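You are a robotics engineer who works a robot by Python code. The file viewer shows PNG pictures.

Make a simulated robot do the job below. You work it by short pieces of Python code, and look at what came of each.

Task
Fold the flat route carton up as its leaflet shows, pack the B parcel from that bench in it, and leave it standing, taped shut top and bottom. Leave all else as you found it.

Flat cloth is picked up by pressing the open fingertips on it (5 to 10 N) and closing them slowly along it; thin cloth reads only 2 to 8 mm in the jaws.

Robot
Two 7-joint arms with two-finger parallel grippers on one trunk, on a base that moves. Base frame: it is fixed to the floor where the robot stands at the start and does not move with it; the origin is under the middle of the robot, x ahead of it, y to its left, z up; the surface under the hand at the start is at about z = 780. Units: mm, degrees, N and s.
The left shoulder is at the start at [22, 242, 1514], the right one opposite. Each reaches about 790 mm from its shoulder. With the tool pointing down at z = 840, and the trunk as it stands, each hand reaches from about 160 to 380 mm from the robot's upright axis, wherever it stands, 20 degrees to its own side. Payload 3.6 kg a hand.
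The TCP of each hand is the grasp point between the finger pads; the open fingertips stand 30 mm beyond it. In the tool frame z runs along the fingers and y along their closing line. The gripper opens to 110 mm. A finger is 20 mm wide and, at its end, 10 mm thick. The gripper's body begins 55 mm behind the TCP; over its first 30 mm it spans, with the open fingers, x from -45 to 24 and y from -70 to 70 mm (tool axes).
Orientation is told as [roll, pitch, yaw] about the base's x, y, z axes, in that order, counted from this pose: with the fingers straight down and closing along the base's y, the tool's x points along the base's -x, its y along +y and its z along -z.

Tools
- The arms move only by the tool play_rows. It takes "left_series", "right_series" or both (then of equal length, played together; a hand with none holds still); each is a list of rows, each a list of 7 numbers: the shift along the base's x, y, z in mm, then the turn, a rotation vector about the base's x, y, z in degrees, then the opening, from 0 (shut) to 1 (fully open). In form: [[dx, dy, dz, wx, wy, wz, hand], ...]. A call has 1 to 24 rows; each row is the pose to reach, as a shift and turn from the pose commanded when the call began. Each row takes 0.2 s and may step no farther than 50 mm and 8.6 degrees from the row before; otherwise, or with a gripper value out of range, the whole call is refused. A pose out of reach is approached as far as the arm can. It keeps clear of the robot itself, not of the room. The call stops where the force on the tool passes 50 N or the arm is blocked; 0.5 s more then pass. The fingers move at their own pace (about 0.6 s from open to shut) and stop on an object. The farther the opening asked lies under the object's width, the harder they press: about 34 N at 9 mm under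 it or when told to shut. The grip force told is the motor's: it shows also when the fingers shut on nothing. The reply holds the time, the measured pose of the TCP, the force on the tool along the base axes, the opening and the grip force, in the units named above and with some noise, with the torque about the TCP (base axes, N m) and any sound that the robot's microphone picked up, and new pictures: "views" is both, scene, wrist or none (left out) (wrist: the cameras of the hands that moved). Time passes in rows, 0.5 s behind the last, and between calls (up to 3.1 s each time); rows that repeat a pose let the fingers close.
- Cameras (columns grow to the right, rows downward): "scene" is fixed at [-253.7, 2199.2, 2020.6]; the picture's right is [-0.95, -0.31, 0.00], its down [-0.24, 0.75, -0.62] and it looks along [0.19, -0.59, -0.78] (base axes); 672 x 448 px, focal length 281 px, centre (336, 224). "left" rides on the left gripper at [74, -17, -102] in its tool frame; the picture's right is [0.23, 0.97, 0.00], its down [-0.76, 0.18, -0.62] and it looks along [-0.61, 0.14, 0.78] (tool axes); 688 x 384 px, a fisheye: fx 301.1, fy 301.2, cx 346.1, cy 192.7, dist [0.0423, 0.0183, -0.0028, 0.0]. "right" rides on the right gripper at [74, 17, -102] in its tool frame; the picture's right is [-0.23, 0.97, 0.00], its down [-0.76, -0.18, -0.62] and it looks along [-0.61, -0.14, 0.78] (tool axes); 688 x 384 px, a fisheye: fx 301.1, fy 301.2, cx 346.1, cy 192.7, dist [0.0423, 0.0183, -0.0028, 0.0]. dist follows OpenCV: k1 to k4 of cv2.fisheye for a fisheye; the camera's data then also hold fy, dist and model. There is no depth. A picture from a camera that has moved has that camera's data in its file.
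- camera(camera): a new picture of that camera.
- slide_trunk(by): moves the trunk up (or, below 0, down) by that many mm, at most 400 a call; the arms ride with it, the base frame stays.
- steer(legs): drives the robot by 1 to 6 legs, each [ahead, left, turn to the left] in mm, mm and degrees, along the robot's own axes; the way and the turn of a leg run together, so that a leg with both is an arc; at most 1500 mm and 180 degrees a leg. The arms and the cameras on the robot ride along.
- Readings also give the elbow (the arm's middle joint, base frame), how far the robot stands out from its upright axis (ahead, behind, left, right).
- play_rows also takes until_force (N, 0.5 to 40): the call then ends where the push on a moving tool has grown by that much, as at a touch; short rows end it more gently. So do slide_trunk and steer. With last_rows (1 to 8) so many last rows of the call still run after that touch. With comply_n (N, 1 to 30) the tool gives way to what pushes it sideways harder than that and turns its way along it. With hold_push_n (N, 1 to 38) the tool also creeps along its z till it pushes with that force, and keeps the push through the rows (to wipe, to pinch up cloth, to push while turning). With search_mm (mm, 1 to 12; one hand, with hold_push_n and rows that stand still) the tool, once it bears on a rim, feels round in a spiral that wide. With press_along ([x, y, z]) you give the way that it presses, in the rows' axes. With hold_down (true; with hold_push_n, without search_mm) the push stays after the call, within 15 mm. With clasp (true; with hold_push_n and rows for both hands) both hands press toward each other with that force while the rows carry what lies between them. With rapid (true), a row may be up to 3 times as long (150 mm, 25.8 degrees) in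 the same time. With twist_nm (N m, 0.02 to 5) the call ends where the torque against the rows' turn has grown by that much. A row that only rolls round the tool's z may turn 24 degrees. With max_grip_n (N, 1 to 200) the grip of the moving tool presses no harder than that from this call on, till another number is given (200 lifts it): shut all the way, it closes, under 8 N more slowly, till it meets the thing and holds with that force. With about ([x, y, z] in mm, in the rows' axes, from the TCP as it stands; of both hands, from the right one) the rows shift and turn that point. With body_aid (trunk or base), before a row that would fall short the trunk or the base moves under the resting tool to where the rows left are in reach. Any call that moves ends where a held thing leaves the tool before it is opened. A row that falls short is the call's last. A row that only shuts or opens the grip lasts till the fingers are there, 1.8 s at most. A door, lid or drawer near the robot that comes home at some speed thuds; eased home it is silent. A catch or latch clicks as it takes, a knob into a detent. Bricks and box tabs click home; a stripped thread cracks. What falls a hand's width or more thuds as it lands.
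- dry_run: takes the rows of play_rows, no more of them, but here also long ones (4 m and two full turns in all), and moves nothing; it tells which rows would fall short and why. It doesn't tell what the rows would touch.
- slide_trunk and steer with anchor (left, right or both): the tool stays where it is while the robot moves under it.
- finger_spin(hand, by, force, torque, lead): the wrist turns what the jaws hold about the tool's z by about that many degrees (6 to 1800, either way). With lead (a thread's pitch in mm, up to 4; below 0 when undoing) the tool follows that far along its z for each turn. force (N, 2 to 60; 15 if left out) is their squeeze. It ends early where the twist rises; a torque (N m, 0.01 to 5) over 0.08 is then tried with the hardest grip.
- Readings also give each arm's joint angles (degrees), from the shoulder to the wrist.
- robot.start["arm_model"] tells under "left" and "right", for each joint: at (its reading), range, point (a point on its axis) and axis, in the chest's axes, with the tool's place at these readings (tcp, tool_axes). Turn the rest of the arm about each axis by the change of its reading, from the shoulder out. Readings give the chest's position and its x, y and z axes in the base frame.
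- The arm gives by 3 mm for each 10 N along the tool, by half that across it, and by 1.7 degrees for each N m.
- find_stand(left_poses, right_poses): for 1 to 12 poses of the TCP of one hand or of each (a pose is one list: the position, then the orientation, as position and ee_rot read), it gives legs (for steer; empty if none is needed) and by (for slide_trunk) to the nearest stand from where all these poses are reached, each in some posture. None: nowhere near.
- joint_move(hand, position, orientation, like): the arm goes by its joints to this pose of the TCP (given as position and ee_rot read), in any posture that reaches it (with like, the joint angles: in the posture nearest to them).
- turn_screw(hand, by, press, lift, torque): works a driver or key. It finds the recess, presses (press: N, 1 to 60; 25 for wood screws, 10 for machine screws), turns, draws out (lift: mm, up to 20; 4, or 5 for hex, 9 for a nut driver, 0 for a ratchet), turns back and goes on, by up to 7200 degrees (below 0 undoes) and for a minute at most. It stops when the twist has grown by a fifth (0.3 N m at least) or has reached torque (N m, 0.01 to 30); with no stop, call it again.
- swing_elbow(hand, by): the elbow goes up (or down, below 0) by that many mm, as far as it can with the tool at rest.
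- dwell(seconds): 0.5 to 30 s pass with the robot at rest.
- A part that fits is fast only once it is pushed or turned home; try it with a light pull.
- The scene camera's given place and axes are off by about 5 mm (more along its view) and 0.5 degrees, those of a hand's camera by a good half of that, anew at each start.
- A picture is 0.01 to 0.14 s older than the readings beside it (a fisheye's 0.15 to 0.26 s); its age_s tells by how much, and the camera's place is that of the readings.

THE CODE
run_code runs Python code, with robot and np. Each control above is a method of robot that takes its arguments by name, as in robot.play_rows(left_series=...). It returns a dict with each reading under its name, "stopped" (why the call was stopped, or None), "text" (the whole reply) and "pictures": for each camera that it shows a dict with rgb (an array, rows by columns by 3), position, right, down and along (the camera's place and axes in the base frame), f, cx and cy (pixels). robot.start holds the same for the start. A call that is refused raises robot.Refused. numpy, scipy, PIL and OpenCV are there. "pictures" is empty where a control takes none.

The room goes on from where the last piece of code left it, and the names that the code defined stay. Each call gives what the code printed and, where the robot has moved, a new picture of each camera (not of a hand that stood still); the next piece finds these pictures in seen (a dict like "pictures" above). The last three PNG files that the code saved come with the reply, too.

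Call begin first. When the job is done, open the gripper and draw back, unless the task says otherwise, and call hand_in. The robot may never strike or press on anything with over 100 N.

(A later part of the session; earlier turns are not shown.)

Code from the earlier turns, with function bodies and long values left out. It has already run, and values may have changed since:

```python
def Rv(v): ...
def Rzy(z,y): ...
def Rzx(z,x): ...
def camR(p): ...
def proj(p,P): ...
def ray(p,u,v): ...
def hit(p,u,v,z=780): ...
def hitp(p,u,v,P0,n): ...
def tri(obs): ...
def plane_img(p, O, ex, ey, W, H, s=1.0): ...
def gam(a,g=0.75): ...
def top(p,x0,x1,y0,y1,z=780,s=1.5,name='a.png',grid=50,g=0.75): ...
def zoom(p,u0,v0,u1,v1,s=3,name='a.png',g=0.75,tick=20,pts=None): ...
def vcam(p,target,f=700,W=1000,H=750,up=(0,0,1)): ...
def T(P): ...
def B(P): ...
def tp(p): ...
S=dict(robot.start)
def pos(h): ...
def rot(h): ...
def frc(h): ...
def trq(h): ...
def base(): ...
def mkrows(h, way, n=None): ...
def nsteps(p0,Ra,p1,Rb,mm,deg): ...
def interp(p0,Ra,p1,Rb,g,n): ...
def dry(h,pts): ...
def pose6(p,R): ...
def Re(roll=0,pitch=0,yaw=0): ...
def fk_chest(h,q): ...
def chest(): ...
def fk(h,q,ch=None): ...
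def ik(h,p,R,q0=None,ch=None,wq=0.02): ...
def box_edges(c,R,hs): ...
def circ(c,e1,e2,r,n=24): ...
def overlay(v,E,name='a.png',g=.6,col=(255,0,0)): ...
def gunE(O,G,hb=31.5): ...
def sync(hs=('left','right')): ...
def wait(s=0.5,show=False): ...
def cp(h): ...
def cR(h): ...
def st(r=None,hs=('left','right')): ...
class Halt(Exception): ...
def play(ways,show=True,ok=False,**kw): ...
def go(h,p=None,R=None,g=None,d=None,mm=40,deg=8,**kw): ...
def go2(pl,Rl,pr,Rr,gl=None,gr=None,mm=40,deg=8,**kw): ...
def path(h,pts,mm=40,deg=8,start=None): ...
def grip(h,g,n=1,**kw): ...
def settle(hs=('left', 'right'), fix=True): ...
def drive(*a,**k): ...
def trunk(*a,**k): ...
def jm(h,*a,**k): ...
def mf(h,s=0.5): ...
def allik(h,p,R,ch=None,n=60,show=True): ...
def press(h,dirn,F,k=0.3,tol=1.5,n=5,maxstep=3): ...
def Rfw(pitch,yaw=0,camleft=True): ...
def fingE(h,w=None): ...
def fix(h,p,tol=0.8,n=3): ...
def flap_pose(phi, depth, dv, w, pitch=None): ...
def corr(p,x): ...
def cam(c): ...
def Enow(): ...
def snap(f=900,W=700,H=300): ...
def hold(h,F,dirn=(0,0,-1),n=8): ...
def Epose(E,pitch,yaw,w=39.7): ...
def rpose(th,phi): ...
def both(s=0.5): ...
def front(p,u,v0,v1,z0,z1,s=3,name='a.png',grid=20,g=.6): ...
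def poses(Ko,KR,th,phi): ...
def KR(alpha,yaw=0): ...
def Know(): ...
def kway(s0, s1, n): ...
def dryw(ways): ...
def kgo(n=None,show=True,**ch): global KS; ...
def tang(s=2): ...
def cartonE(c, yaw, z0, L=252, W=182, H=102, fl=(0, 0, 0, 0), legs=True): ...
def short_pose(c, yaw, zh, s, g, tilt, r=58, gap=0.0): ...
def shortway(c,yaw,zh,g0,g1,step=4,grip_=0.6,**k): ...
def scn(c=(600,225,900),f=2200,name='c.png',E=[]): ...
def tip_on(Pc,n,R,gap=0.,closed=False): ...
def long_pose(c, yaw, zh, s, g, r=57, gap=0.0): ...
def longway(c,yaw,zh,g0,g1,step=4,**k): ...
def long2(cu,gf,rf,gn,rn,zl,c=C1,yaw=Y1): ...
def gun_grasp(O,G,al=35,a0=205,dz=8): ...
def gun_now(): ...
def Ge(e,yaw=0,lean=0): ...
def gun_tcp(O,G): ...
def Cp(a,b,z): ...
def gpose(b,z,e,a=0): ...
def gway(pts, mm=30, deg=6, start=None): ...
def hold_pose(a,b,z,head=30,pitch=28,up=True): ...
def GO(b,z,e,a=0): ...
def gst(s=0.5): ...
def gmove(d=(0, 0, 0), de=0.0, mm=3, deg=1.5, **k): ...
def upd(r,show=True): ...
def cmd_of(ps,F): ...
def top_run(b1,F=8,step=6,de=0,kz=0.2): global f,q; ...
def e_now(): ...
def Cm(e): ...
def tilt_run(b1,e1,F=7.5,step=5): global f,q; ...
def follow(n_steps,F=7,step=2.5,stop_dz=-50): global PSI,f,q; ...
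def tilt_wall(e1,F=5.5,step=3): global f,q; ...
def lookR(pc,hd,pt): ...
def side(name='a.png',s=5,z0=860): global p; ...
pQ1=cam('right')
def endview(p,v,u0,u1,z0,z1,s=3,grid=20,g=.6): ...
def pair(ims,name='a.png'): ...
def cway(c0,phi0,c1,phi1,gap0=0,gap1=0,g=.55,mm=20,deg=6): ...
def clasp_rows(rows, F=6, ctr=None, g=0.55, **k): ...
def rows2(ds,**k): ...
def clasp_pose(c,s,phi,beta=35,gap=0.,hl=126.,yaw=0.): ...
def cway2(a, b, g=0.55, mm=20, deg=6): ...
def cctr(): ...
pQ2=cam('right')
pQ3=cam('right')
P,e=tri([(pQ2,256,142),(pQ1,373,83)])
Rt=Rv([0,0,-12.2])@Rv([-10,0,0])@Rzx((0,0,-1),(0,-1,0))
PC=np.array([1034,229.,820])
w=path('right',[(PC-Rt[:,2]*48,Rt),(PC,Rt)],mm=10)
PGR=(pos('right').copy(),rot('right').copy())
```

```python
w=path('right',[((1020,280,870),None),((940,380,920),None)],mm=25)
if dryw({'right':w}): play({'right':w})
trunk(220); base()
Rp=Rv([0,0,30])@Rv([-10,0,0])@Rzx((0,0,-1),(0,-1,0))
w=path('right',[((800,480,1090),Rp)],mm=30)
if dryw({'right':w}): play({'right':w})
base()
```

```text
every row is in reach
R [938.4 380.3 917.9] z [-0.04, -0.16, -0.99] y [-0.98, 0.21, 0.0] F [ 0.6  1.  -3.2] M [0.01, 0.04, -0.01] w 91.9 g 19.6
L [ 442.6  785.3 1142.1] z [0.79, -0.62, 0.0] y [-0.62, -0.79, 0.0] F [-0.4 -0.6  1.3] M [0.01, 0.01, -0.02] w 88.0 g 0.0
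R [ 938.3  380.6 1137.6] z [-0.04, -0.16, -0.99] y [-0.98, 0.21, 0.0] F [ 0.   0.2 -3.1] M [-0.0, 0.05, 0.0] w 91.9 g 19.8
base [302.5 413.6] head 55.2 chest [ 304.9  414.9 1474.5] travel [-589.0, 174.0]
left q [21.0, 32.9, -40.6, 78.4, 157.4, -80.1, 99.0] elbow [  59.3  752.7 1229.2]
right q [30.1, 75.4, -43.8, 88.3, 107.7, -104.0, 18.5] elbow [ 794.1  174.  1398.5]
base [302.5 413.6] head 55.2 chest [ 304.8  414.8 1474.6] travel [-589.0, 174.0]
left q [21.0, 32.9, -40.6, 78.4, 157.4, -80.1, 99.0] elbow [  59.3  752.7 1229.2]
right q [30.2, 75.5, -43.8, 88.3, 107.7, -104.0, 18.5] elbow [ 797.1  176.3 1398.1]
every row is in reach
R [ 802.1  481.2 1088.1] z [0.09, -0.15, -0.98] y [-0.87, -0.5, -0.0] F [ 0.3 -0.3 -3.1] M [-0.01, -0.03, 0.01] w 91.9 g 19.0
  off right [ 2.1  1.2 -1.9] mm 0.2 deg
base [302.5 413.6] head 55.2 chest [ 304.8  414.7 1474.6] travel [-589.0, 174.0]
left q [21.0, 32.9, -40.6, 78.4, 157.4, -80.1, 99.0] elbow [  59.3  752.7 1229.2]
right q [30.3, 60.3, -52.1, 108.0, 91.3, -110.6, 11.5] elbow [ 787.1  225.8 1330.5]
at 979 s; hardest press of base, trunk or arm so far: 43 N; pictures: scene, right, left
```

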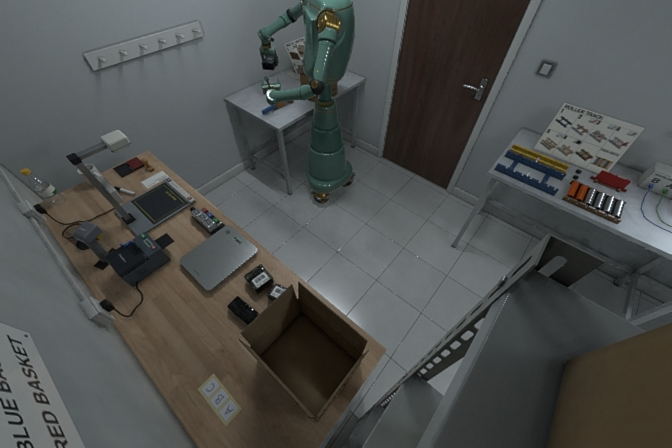

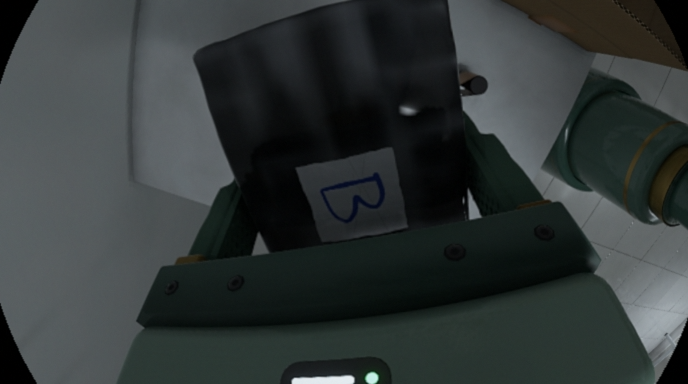

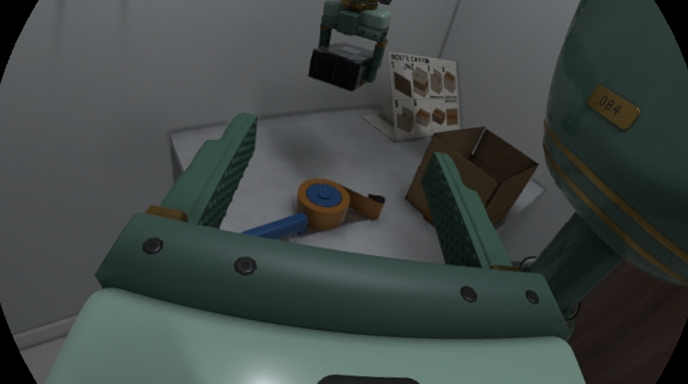

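```python
drive(160,430,15); base()
Rl=Rzx((0.12,-0.85,-0.5),(0,0,1))
w=path('left',[((560,450,1060),Rl,1.0)])
if dryw({'left':w}): play({'left':w}); wait()
pl_=cam('left'); C2=np.array([580,180.])
overlay(vcam(pl_,(580,180,920),f=800,W=1000,H=800),cartonE(C2,0,783,W=184,H=100,legs=False),'a.png')
```

```text
L [ 513.4  616.3 1141.6] z [0.18, -0.98, 0.0] y [-0.98, -0.18, 0.01] F [ 0.2 -0.6 -0.6] M [0.03, -0.04, 0.02] w 88.0 g 0.1
R [ 584.4  150.7 1088.1] z [-0.03, -0.17, -0.98] y [-0.98, 0.2, -0.0] F [ 0.1  0.2 -4.1] M [-0.03, -0.0, 0.0] w 91.9 g 19.0
base [162.8 428.2] head 13.9 chest [ 167.4  427.  1474.3] travel [-587.0, 176.0]
left q [21.0, 32.9, -40.6, 78.4, 157.4, -80.1, 99.0] elbow [ 203.4  841.  1227.1]
right q [30.2, 60.4, -52.1, 108.1, 91.3, -110.6, 11.6] elbow [ 397.9  -32.9 1330.4]
base [162.9 428.1] head 13.9 chest [ 166.8  427.  1474.3] travel [-587.0, 176.0]
left q [21.0, 32.9, -40.6, 78.4, 157.4, -80.1, 99.0] elbow [ 200.5  843.9 1227.5]
right q [30.2, 60.4, -52.1, 108.1, 91.3, -110.6, 11.6] elbow [ 403.7  -30.  1332.3]
every row is in reach
L [ 562.7  451.9 1061. ] z [0.12, -0.86, -0.5] y [-0.99, -0.14, 0.0] F [ 0.4 -0.2  0.2] M [-0.02, 0.0, -0.02] w 110.0 g 0.0
  off left [2.7 1.9 1. ] mm 0.2 deg
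at 984 s; hardest press of base, trunk or arm so far: 43 N; pictures: scene, right, left, a.png
```

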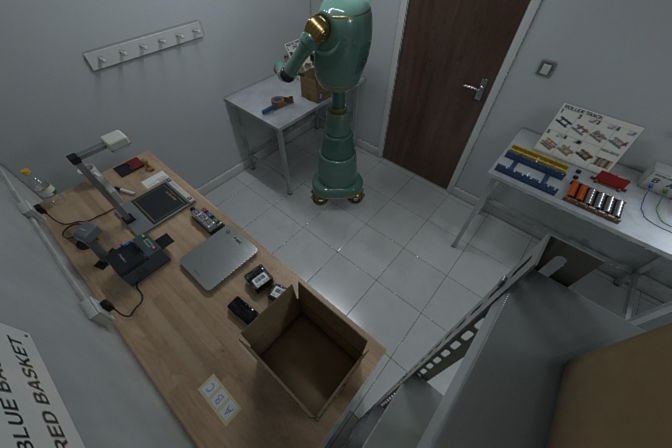

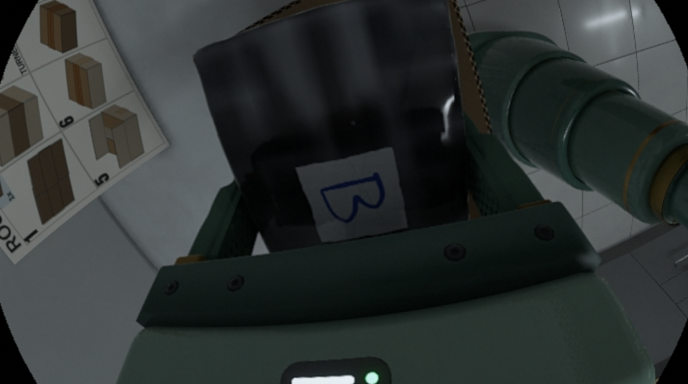

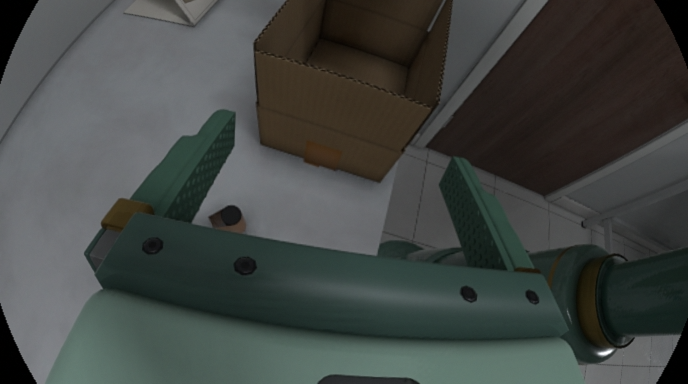

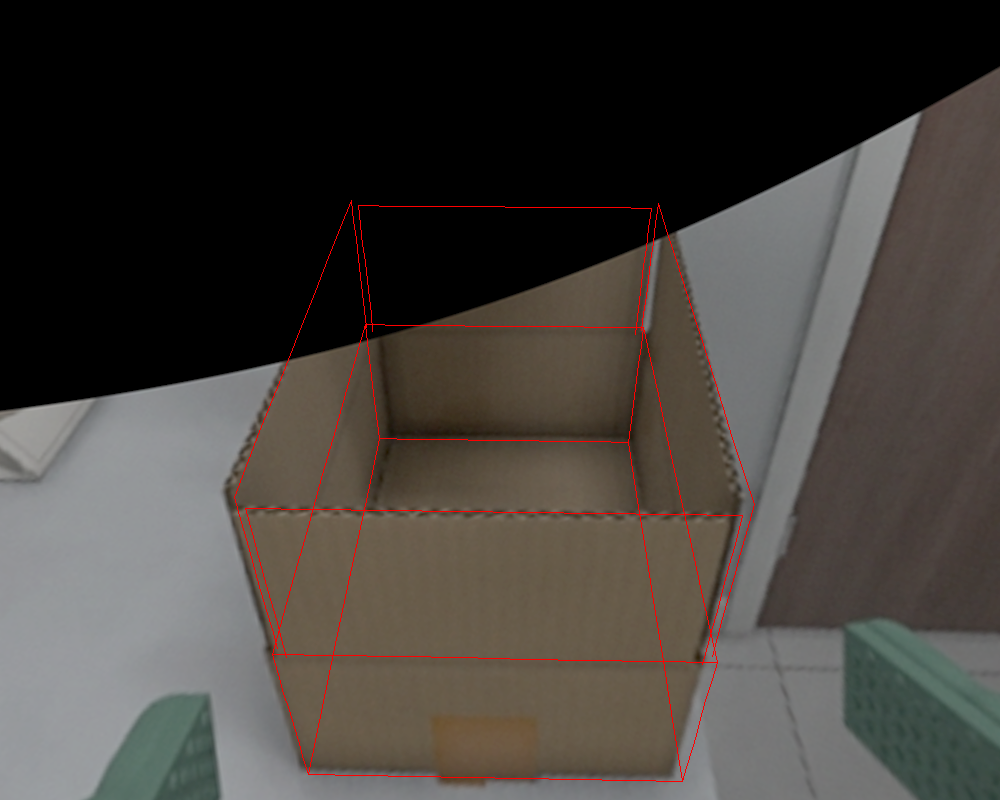

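```python
go('left',(560,450,1090),Rzx((0.08,-0.93,-0.35),(0,0,1)),show=False)
Rp=Rv([0,0,-1.7+12.2])@PGR[1]
w=path('right',[((580,180,1040),Rp),((580,180,826),Rp)],mm=20)
if dryw({'right':w}):
    go('right',(580,180,1035),Rp,mm=20); fix('right',(580,180,1035))
    r=go('right',d=(0,0,-115),mm=8,until_force=4); wait(); print(pos('right'),mf('right'))
base()
pl_=cam('left'); overlay(vcam(pl_,(580,180,940),f=800,W=1000,H=800),[],'a.png')
```

```text
every row is in reach
R [ 579.7  180.1 1035.7] z [-0.0, -0.17, -0.99] y [-1.0, 0.03, -0.0] F [ 0.3 -0.8 -3.3] M [0.01, 0.0, 0.02] w 91.9 g 20.3
right at [ 579.8  180.  1035.7]
R [576.9 180.9 919.3] z [-0.0, -0.17, -0.99] y [-1.0, 0.03, -0.0] F [-0.4 -0.6 -3.5] M [-0.01, -0.03, 0.0] w 91.9 g 19.3
  off right [-3.1  0.9 -0.7] mm 0.2 deg
[578.3 180.  920. ] [-0.1  0.2 -3.1]
base [162.9 428.1] head 13.9 chest [ 166.4  428.9 1474.4] travel [-587.0, 176.0]
left q [33.2, 12.7, -56.1, 69.7, 122.1, -63.7, 111.7] elbow [ 290.5  752.1 1221.6]
right q [22.9, 41.6, -57.7, 80.0, 64.2, -85.7, -13.0] elbow [ 393.4   43.2 1249.9]
at 994 s; hardest press of base, trunk or arm so far: 43 N; pictures: scene, right, left, a.png
```

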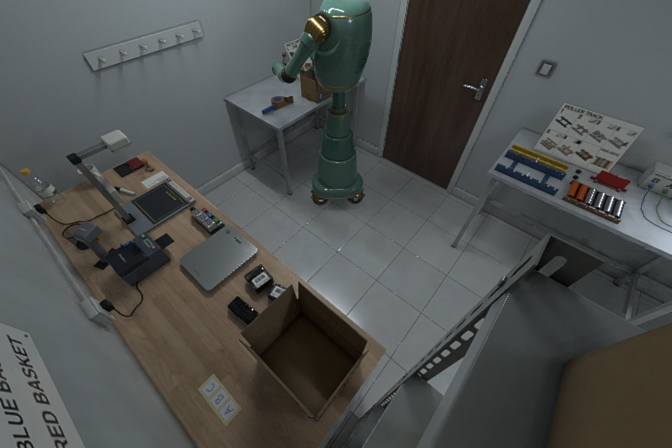

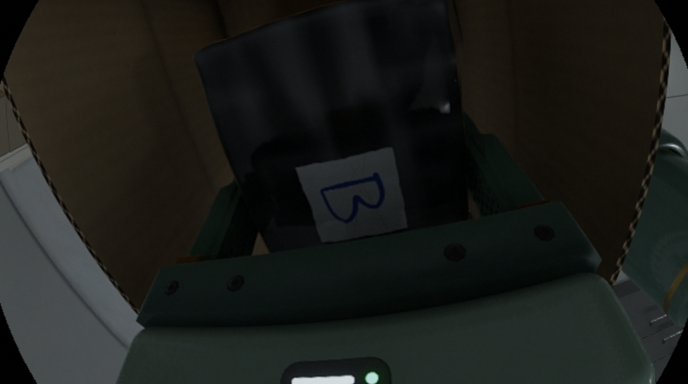

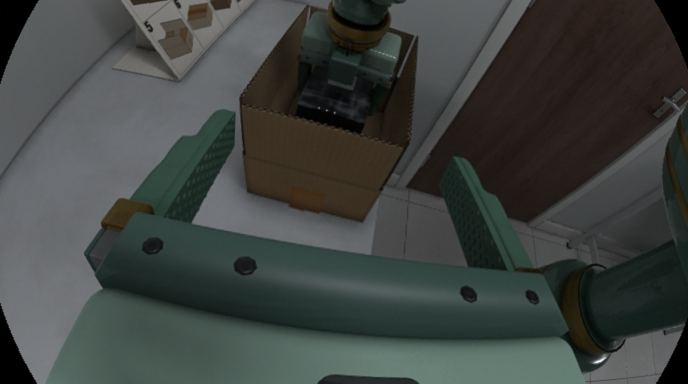

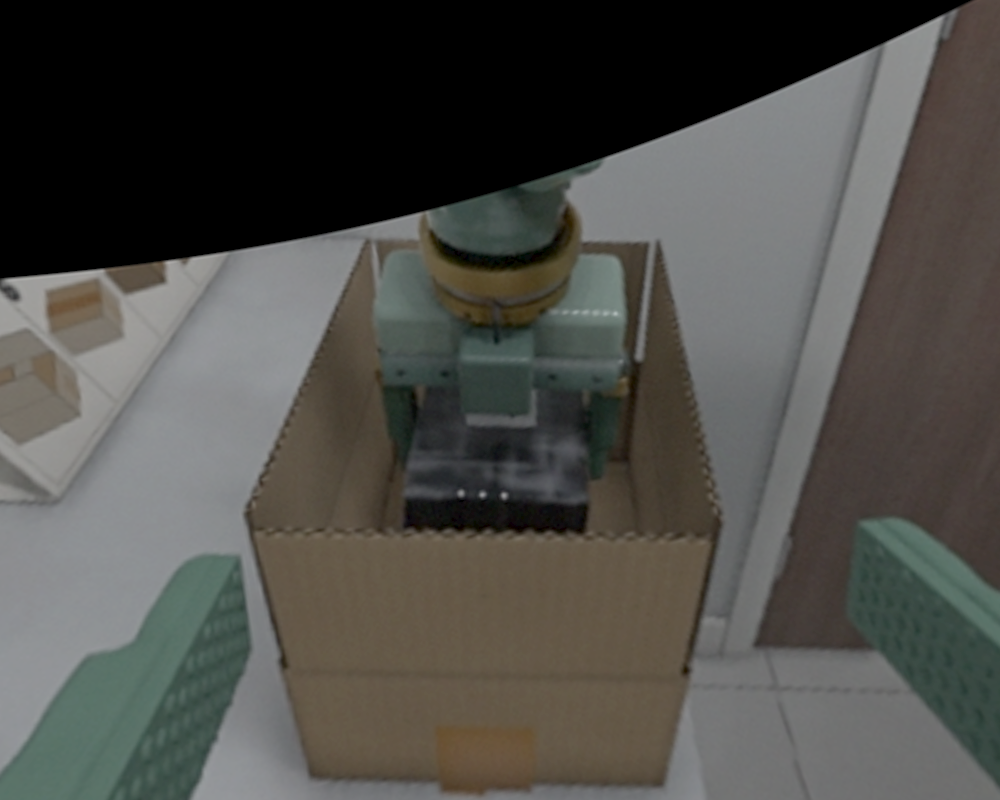

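```python
r=go('right',(581,180,848),mm=6,until_force=4); wait(); print(pos('right'),mf('right'))
if not r['stopped']:
    for i in range(12):
        r=go('right',d=(0,0,-4),mm=1.5,until_force=3.5,show=False); f_=mf('right'); print(pos('right'),f_)
        if f_[2]>-0.3 or pos('right')[2]<823: break
base()
pl_=cam('left'); overlay(vcam(pl_,(580,180,940),f=800,W=1000,H=800),[],'a.png')
```

```text
R [579.3 180.6 848.4] z [-0.0, -0.17, -0.99] y [-1.0, 0.03, -0.0] F [-0.1  0.8 -3.9] M [0.0, 0.02, -0.02] w 91.9 g 19.6
[580.8 179.5 848.5] [ 0.1 -0.1 -3.1]
[580.3 180.  844.3] [ 0.1  0.2 -3.1]
[577.2 179.4 840.5] [ 0.1 -0.2 -3.5]
[579.7 178.8 838.3] [ 0.1  0.3 -2.5]
[579.7 180.1 831.7] [-0.4  0.2 -1.9]
R [579.2 179.4 831.5] z [-0.0, -0.17, -0.99] y [-1.0, 0.03, -0.0] F [-0.7  0.5 -3.9] M [0.0, 0.0, 0.0] w 91.9 g 19.6
STOPPED: stopped in row 3 (right hand): the force on the tool changed by as much as was asked; the commanded pose now lies on the row's line, as far along as the tool got
  off right [-1.8 -0.6  3.5] mm 0.3 deg
[577.3 179.2 829.9] [-0.1 -0.1 -3.9]
R [578.4 179.6 830.3] z [-0.0, -0.17, -0.99] y [-1.0, 0.03, -0.0] F [ 0.3  0.4 -4.1] M [-0.03, 0.01, 0.0] w 91.9 g 19.2
STOPPED: stopped in row 3 (right hand): the force on the tool changed by as much as was asked; the commanded pose now lies on the row's line, as far along as the tool got
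[578.6 179.5 830.3] [-0.4 -0.1 -3.1]
R [578.8 179.5 829.6] z [-0.0, -0.17, -0.99] y [-1.0, 0.03, -0.0] F [-0.3 -0.6 -3.3] M [0.01, -0.02, 0.0] w 91.9 g 19.7
STOPPED: stopped in row 3 (right hand): the force on the tool changed by as much as was asked; the commanded pose now lies on the row's line, as far along as the tool got
  off right [ 0.4 -0.1  3.3] mm 0.1 deg
[578.9 179.6 829.3] [-0.1 -0.2 -3.5]
R [578.5 179.4 826.7] z [-0.0, -0.17, -0.99] y [-1.0, 0.03, -0.0] F [-0.7  0.7 -2.8] M [-0.04, 0.02, -0.02] w 91.9 g 19.5
STOPPED: stopped in row 3 (right hand): the force on the tool changed by as much as was asked; the commanded pose now lies on the row's line, as far along as the tool got
[578.4 179.8 827.3] [ 0.2  0.3 -2.8]
R [578.1 178.4 828. ] z [-0.0, -0.17, -0.99] y [-1.0, 0.03, -0.0] F [ 0.3 -0.3 -3.6] M [-0.01, 0.02, -0.01] w 91.9 g 19.5
STOPPED: stopped in row 2 (right hand): the force on the tool changed by as much as was asked; the commanded pose now lies on the row's line, as far along as the tool got
  off right [-0.3 -1.   5.3] mm 0.0 deg
[577.9 178.8 827.6] [ 0.2  0.1 -3.7]
R [578.8 179.1 825.4] z [-0.0, -0.17, -0.99] y [-1.0, 0.03, -0.0] F [-0.7  0.3 -4.3] M [0.03, 0.0, 0.0] w 91.9 g 19.8
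STOPPED: stopped in row 3 (right hand): the force on the tool changed by as much as was asked; the commanded pose now lies on the row's line, as far along as the tool got
[578.9 179.3 825.4] [-0.3 -0.1 -3.5]
R [578.9 179.6 825.2] z [-0.0, -0.17, -0.99] y [-1.0, 0.03, -0.0] F [ 0.3  0.2 -2.1] M [0.04, 0.02, 0.0] w 91.9 g 19.7
STOPPED: stopped in row 2 (right hand): the force on the tool changed by as much as was asked; the commanded pose now lies on the row's line, as far along as the tool got
  off right [0.  0.4 3.8] mm 0.0 deg
[579.1 179.6 825.3] [-0.4 -0.4 -3.2]
R [578.4 179.2 825.3] z [-0.0, -0.17, -0.99] y [-1.0, 0.03, -0.0] F [ 1.1  0.3 -3.1] M [-0.01, -0.01, -0.02] w 91.9 g 19.9
STOPPED: stopped in row 3 (right hand): the force on the tool changed by as much as was asked; the commanded pose now lies on the row's line, as far along as the tool got
  off right [-0.5 -0.4  4.1] mm 0.1 deg
[578.5 179.2 825.4] [-0.2  0.1 -3.6]
base [162.9 428.1] head 13.9 chest [ 166.4  429.  1474.4] travel [-587.0, 176.0]
left q [33.2, 12.7, -56.1, 69.7, 122.1, -63.7, 111.7] elbow [ 290.5  752.1 1221.6]
right q [24.5, 27.2, -59.6, 48.7, 56.0, -65.1, -29.7] elbow [ 397.6  112.7 1212.8]
at 1017 s; hardest press of base, trunk or arm so far: 43 N; pictures: scene, right, a.png
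```

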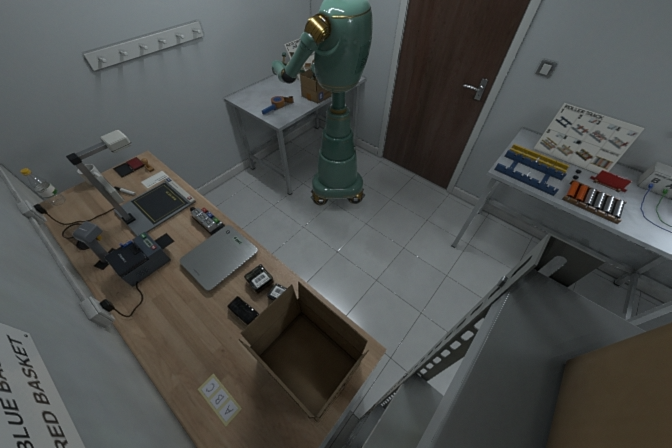

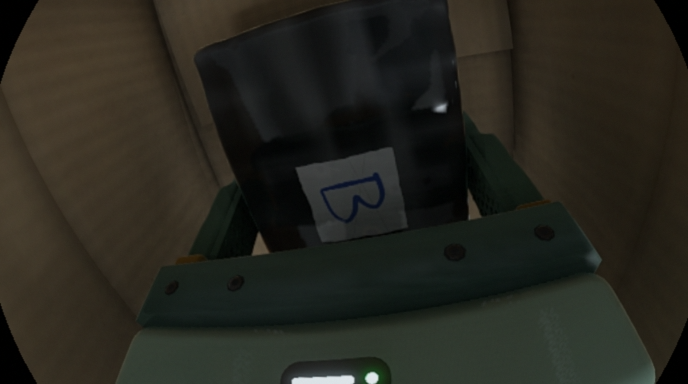

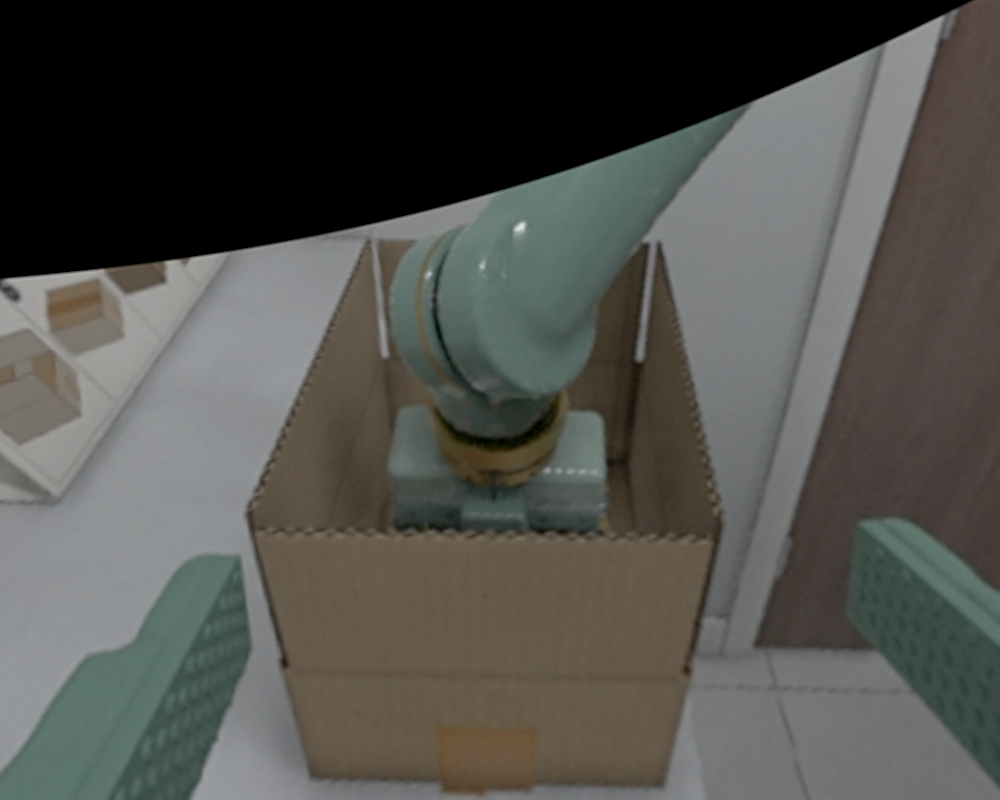

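```python
sync(('right',)); go('right',d=(0,0,-1.5),show=False); print(mf('right'))
grip('right',0.9); grip('right',0.97,n=2,max_grip_n=200); wait(); sync(('right',))
r=go('right',(579,180,900),mm=8,until_force=4)
r=go('right',(579,185,1040),mm=15,until_force=5); wait()
pr_=cam('right'); zoom(pr_,100,0,600,300,s=2,name='a.png',g=.5); base()
```

```text
[ 1.  -1.6  1. ]
R [578.7 179.6 825.5] z [-0.01, -0.17, -0.99] y [-1.0, 0.03, 0.0] F [ 0.1 -0.3  0.3] M [-0.02, -0.01, 0.01] w 98.9 g 0.0
R [578.9 179.2 826.3] z [-0.01, -0.17, -0.99] y [-1.0, 0.03, 0.0] F [-0.5 -0.2  0.7] M [0.01, 0.01, 0.0] w 107.2 g 0.0
R [578.7 180.5 901.2] z [-0.01, -0.17, -0.99] y [-1.0, 0.03, 0.0] F [ 0.4  0.8 -0.4] M [-0.03, -0.01, 0.02] w 107.2 g 0.1
R [ 581.8  184.2 1040.4] z [-0.01, -0.17, -0.99] y [-1.0, 0.03, 0.0] F [-0.3  0.1  0.3] M [-0.05, -0.01, -0.01] w 107.2 g 0.1
base [162.9 428.1] head 13.9 chest [ 166.1  429.1 1474.4] travel [-587.0, 176.0]
left q [33.2, 12.7, -56.1, 69.7, 122.1, -63.7, 111.7] elbow [ 290.5  752.1 1221.6]
right q [27.6, 52.2, -53.9, 102.9, 81.5, -107.3, 2.2] elbow [ 407.2   -4.2 1295.1]
at 1031 s; hardest press of base, trunk or arm so far: 43 N; pictures: scene, right, a.png
```

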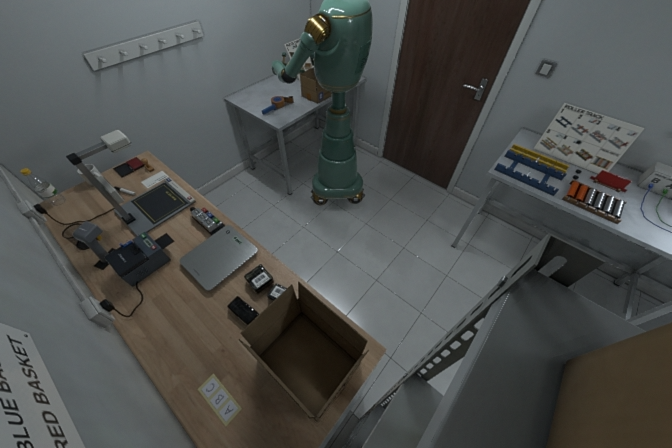

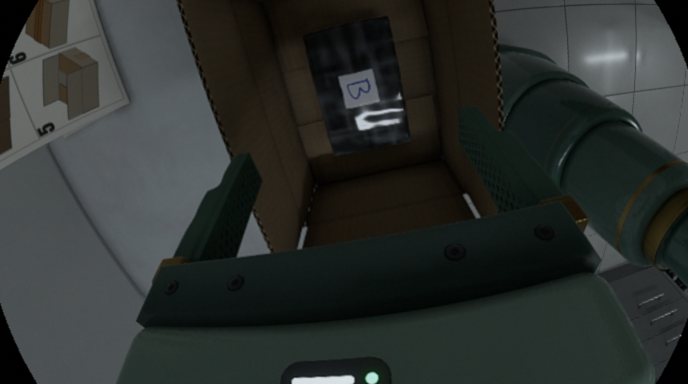

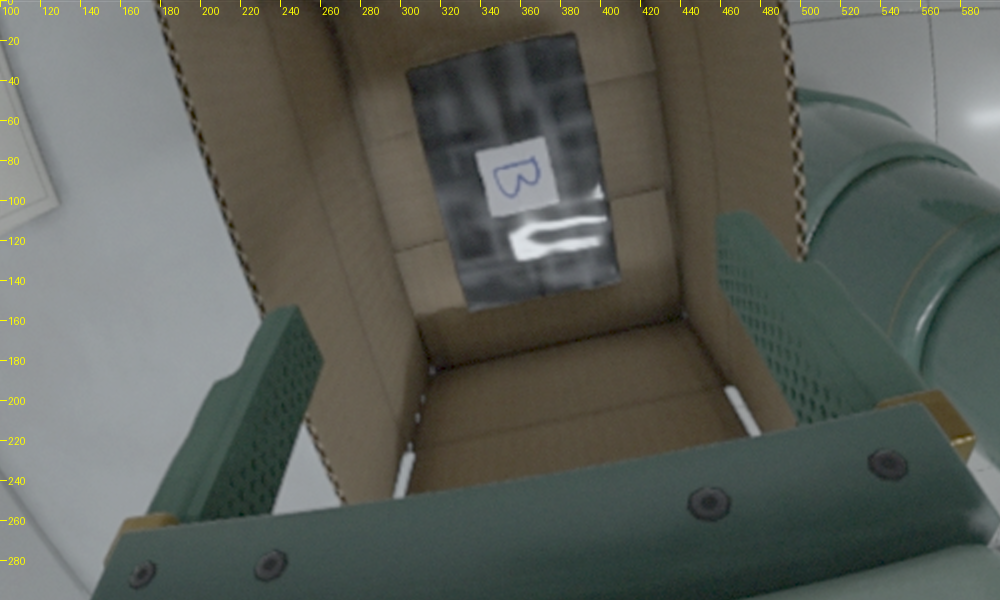

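```python
go('right',d=(0,0,70),show=False)
qq,e=ik('left',cp('left'),cR('left')@Rv([0,0,20])); sg=1 if qq[6]<S['left_joint angles'][6] else -1
go('left',(600,560,1110),Rzx((0.05,-0.75,-0.66),(0,0,1)),show=False)
w=[(cp('left'),cR('left')@Rv([0,0,sg*a]),0.6) for a in np.linspace(0,180,13)[1:]]
if dryw({'left':w}): play({'left':w})
base()
go('right',(600,200,1110),show=False)
drive(153,300,-3); base()
```

```text
every row is in reach
L [ 599.2  561.6 1108.8] z [0.05, -0.75, -0.66] y [1.0, 0.07, -0.0] F [-0.7  0.1  0.2] M [-0.03, -0.01, -0.02] w 66.5 g 0.0
base [162.9 428.1] head 13.9 chest [ 166.1  429.1 1474.4] travel [-587.0, 176.0]
left q [38.1, 15.3, -42.0, 71.2, 107.1, -90.5, -46.1] elbow [ 309.7  777.3 1246.6]
right q [33.9, 57.3, -53.7, 112.2, 94.3, -117.7, 11.1] elbow [ 419.1  -16.2 1326.9]
L [ 609.3  304.3 1108. ] z [-0.17, -0.73, -0.66] y [0.97, -0.23, -0.01] F [-0.1 -0.7  1.1] M [-0.02, 0.0, 0.07] w 66.5 g 0.0
R [ 506.5  -41.1 1108. ] z [-0.05, -0.16, -0.99] y [-0.95, 0.32, 0.0] F [ 0.2  0.7 -0.4] M [0.03, -0.02, -0.02] w 107.2 g 0.1
base [151.4 303.2] head -3.5 chest [ 155.3  302.9 1473.2] travel [-587.0, 176.0]
left q [38.0, 15.3, -42.0, 71.3, 107.1, -90.5, -45.9] elbow [ 394.8  593.1 1246.8]
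right q [37.1, 53.1, -54.5, 107.2, 95.1, -119.8, 10.8] elbow [ 285.3 -183.4 1318.5]
base [151.4 303.3] head -3.5 chest [ 155.2  302.3 1473.2] travel [-587.0, 176.0]
left q [38.0, 15.3, -42.0, 71.3, 107.1, -90.5, -45.9] elbow [ 394.8  593.1 1246.8]
right q [37.1, 53.1, -54.5, 107.2, 95.1, -119.9, 10.8] elbow [ 285.3 -183.4 1318.5]
at 1039 s; hardest press of base, trunk or arm so far: 43 N; pictures: scene, right, left
```

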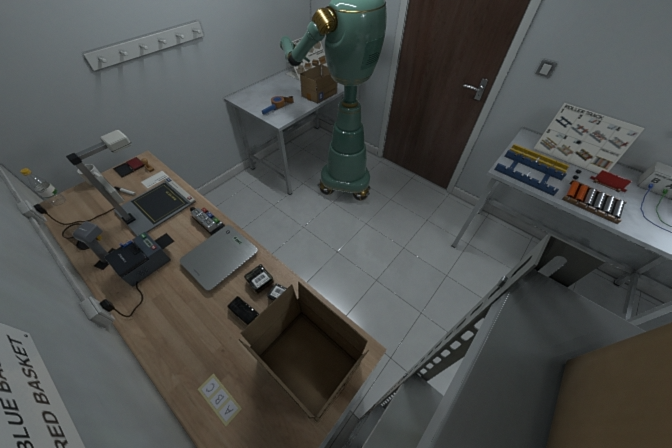

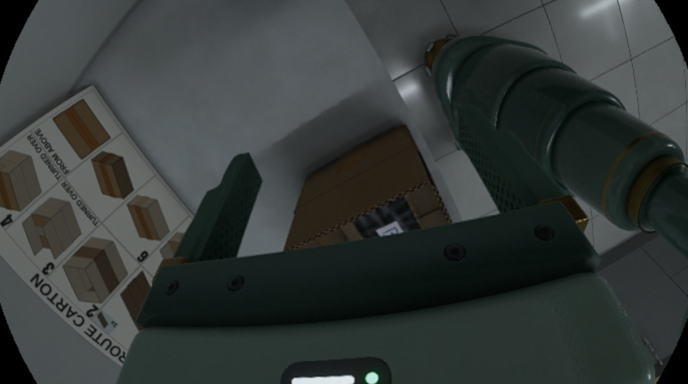

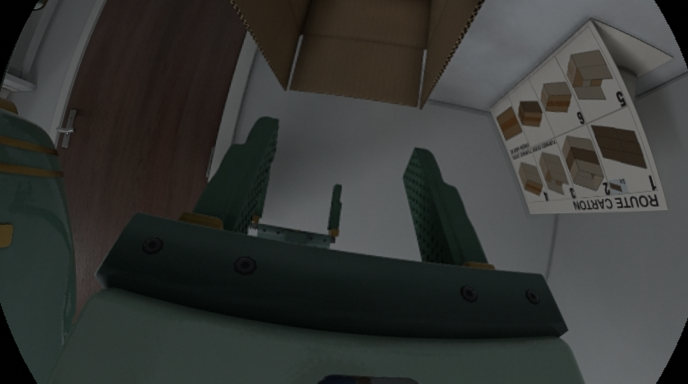

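```python
ZH=877.5
pL,RL=short_pose((585,220),0,ZH,1,0,45,gap=45); pR,RR=short_pose((580,180),0,ZH,-1,0,45,gap=30)
W={'left':interp(cp('left'),cR('left'),pL+[0,0,125],RL,.6,6),'right':interp(cp('right'),cR('right'),pR+[0,0,125],RR,.6,6)}
if dryw(W): play(W)
base(); trunk(-120); base(); st()
pW=tip_on(np.array([580,54,858.]),np.array([0,-1.,0]),RR,gap=12)
dryw({'right':path('right',[(pW,RR),(pW+[0,54,0],RR)],mm=10)})
```

```text
every row is in reach
Traceback (most recent call last):
  File "code154", line 4, in <module>
    if dryw(W): play(W)
                ~~~~^^^
  File "code15", line 27, in play
    r=robot.play_rows(**a,**kw); upd(r,False)
Refused: row 1 steps farther than a row can; nothing moved
at 1039 s; hardest press of base, trunk or arm so far: 43 N; pictures: scene
```

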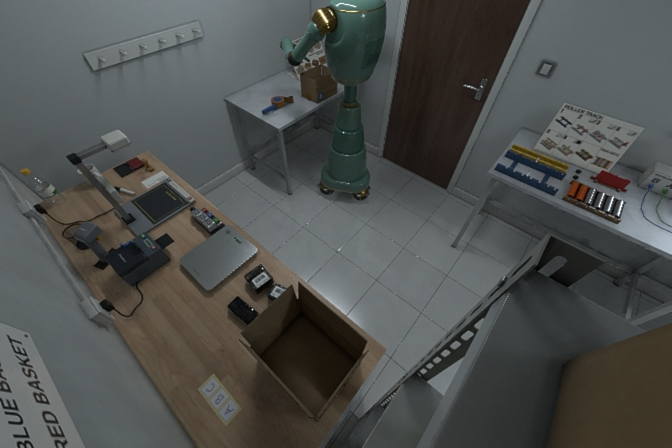

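```python
go2(pL+[0,0,125],RL,pR+[0,0,125],RR,gl=.6,gr=.6,mm=25,deg=6)
base(); trunk(-120); base(); st()
pW=tip_on(np.array([580,54,858.]),np.array([0,-1.,0]),RR,gap=12)
dryw({'right':path('right',[(pW,RR),(pW+[0,54,0],RR)],mm=10)})
```

```text
L [ 584.   417.5 1076.5] z [0.0, -0.71, -0.71] y [1.0, -0.0, 0.01] F [ 0.8 -0.  -0.4] M [0.02, 0.04, 0.02] w 66.5 g 0.0
R [ 581.9   -2.8 1076.4] z [0.0, 0.71, -0.71] y [-1.0, 0.0, 0.0] F [-0.9  0.4  0.2] M [-0.01, -0.0, -0.02] w 66.2 g 0.1
base [151.4 303.3] head -3.5 chest [ 155.1  302.3 1473.2] travel [-587.0, 176.0]
left q [24.0, 32.0, -35.7, 87.6, 102.2, -81.2, -43.4] elbow [ 328.8  686.4 1233.1]
right q [30.8, 40.1, -32.7, 67.2, 123.5, -97.4, -63.0] elbow [ 297.2 -138.4 1273.6]
L [585.4 417.7 957.1] z [0.0, -0.71, -0.71] y [1.0, 0.0, 0.0] F [-0.9 -0.9 -0.5] M [-0.0, -0.02, 0.01] w 66.5 g 0.1
R [579.8  -3.  956.8] z [0.0, 0.71, -0.71] y [-1.0, 0.0, -0.0] F [-0.3 -1.  -0.2] M [-0.04, 0.01, -0.01] w 66.2 g 0.1
base [151.4 303.3] head -3.5 chest [ 165.9  300.9 1354.4] travel [-467.0, 296.0]
left q [28.9, 37.8, -44.8, 90.1, 104.6, -72.6, -44.3] elbow [ 344.3  709.3 1130.1]
right q [29.5, 41.2, -30.7, 70.9, 122.9, -97.1, -61.9] elbow [ 294.9 -141.4 1150.7]
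base [151.4 303.3] head -3.5 chest [ 166.3  300.9 1354.4] travel [-467.0, 296.0]
left q [28.9, 37.8, -44.8, 90.1, 104.6, -72.6, -44.4] elbow [ 344.2  707.2 1132.9]
right q [29.5, 41.1, -30.7, 70.9, 122.9, -97.1, -62.0] elbow [ 297.2 -140.6 1148.4]
L [584.1 418.2 955.8] z [-0.0, -0.7, -0.71] y [1.0, -0.0, 0.0] F [-1.2  0.4 -0.3] M [0.02, 0.01, 0.0] w 66.5 g 0.1
R [579.6  -5.1 955.7] z [0.0, 0.71, -0.71] y [-1.0, 0.0, 0.0] F [ 0.2 -0.9 -0.4] M [0.04, -0.05, 0.01] w 66.2 g 0.0
every row is in reach
at 1044 s; hardest press of base, trunk or arm so far: 43 N; pictures: scene, right, left
```

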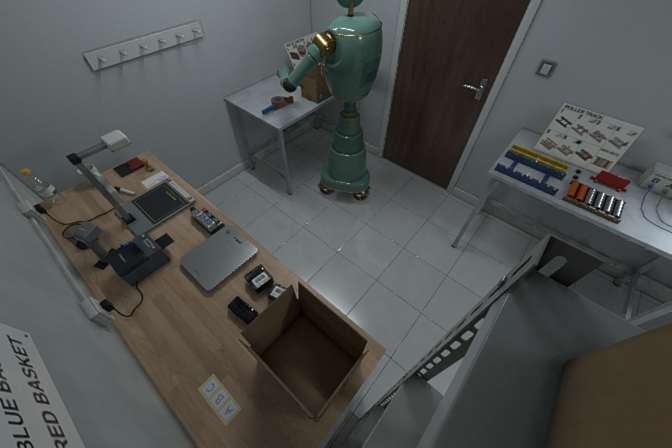

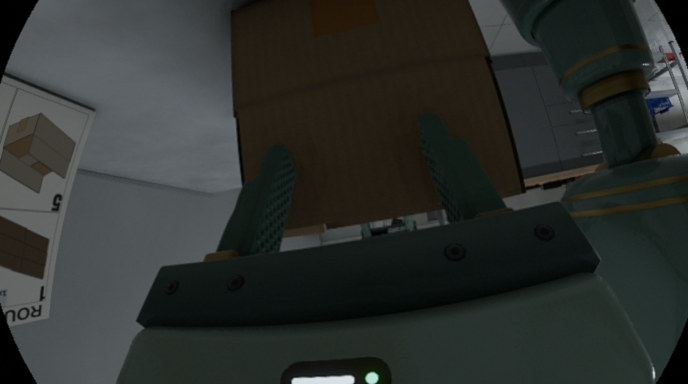

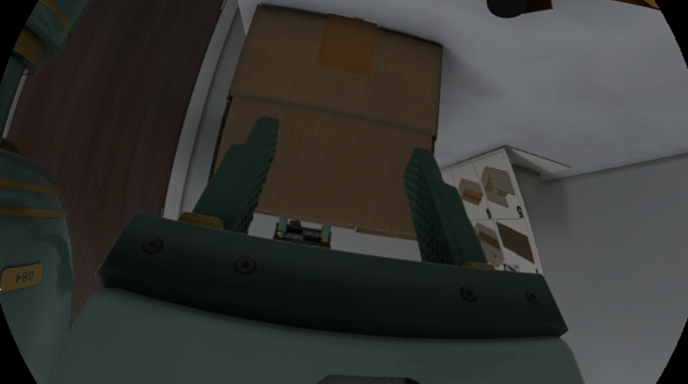

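```python
go('right',pW,RR,mm=20); settle('right')
r=go('right',d=(0,53,0),mm=4,until_force=7); print(mf('right'),pos('right'))
go('right',d=(0,-12,0),mm=5,show=False)
C2=np.array([580,220.])
pL,RL=short_pose(C2,0,ZH,1,0,45,gap=10); pR,RR=short_pose(C2,0,ZH,-1,0,45,gap=10)
go2(pL,RL,pR,RR,mm=20); settle()
pl_,pr_=cam('left'),cam('right')
pair([endview(pl_,346,460,700,770,1000,s=2.6),endview(pr_,94,460,700,770,1000,s=2.6)])
dryw(shortway(C2,0,ZH,0,115))
```

```text
R [581.3  17.1 871.8] z [0.0, 0.71, -0.71] y [-1.0, 0.0, 0.0] F [-0.6 -0.6 -0.3] M [-0.01, 0.02, 0.0] w 66.2 g 0.0
err {'right': array([ 1.4,  2.7, -0.9])}
R [580.2  65.3 872.6] z [-0.0, 0.71, -0.71] y [-1.0, -0.01, 0.0] F [ 1.3 -1.9  0.5] M [-0.01, -0.04, -0.12] w 66.1 g 0.1
[ 0.7 -1.6  0.8] [580.1  65.3 872.4]
L [580.2 381.9 951.1] z [-0.0, -0.71, -0.71] y [1.0, 0.0, -0.0] F [ 0.8 -0.7 -0.1] M [0.02, -0.01, -0.02] w 66.5 g 0.0
R [577.8  55.4 950.6] z [-0.01, 0.7, -0.71] y [-1.0, -0.01, 0.0] F [ 0.2 -0.   0.2] M [0.03, -0.04, 0.0] w 65.7 g 0.1
err {'left': array([ 0.3, -1.1,  0.8]), 'right': array([-2. , -1.1,  0.2])}
every row is in reach
at 1055 s; hardest press of base, trunk or arm so far: 43 N; pictures: scene, right, left, a.png
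```

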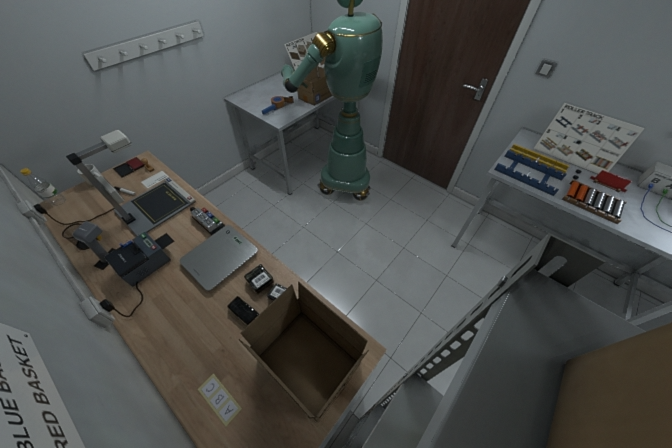

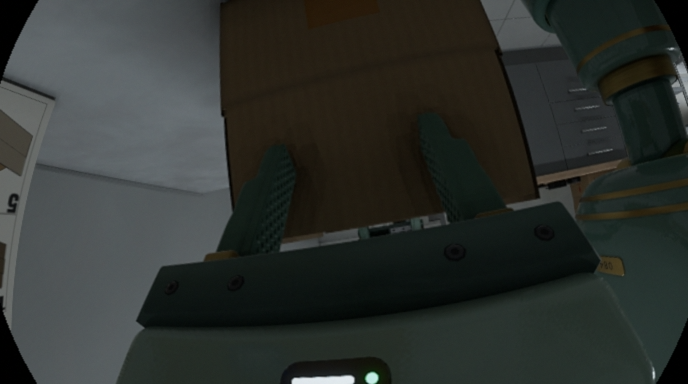

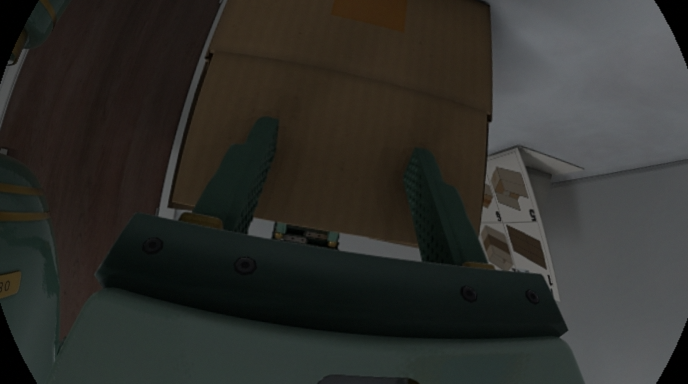

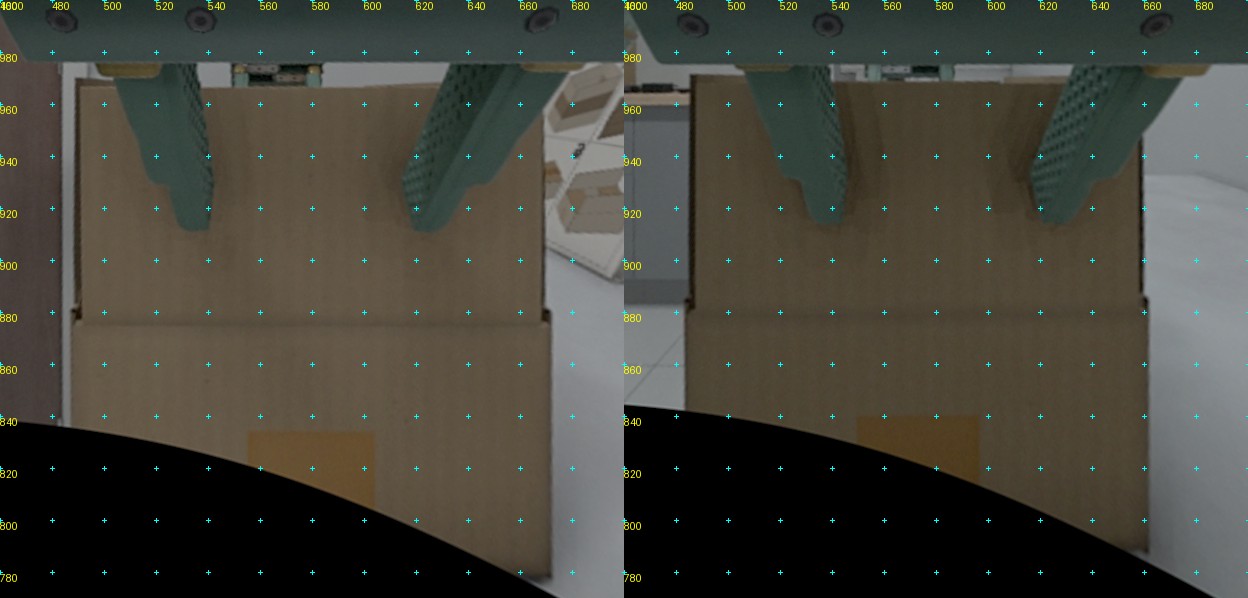

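```python
C2=np.array([577,222.])
pL,RL=short_pose(C2,0,ZH,1,0,45,gap=0); pR,RR=short_pose(C2,0,ZH,-1,0,45,gap=0)
go2(pL,RL,pR,RR,mm=3,show=False); both()
for g0,g1 in[(0,12),(12,30),(30,60)]:
    play(shortway(C2,0,ZH,g0,g1,step=3),show=False); both()
scn(c=(590,230,900),f=3500)
```

```text
L [577.2 375.1 950.2] [0.2 1.7 0.6] [0.0, -0.03, 0.01]  R [578.5  69.3 951.6] [ 0.3 -1.8 -0.9] [-0.06, -0.04, 0.06]
L [574.9 364.  952.2] [ 0.7  4.3 -1.2] [0.06, -0.03, -0.03]  R [579.2  81.7 953.8] [-0.6 -3.8 -1.3] [-0.11, -0.05, 0.17]
L [577.1 345.1 950.5] [0.6 4.7 0.9] [0.08, -0.0, -0.01]  R [581.   99.7 953.1] [-1.  -4.6 -0.2] [-0.07, 0.05, 0.1]
L [578.5 315.2 932.1] [0.6 5.  3.1] [0.11, 0.04, -0.06]  R [579.5 129.3 935.1] [ 0.3 -5.   2.5] [-0.16, 0.02, 0.13]
at 1063 s; hardest press of base, trunk or arm so far: 43 N; pictures: scene, right, left, c.png
```

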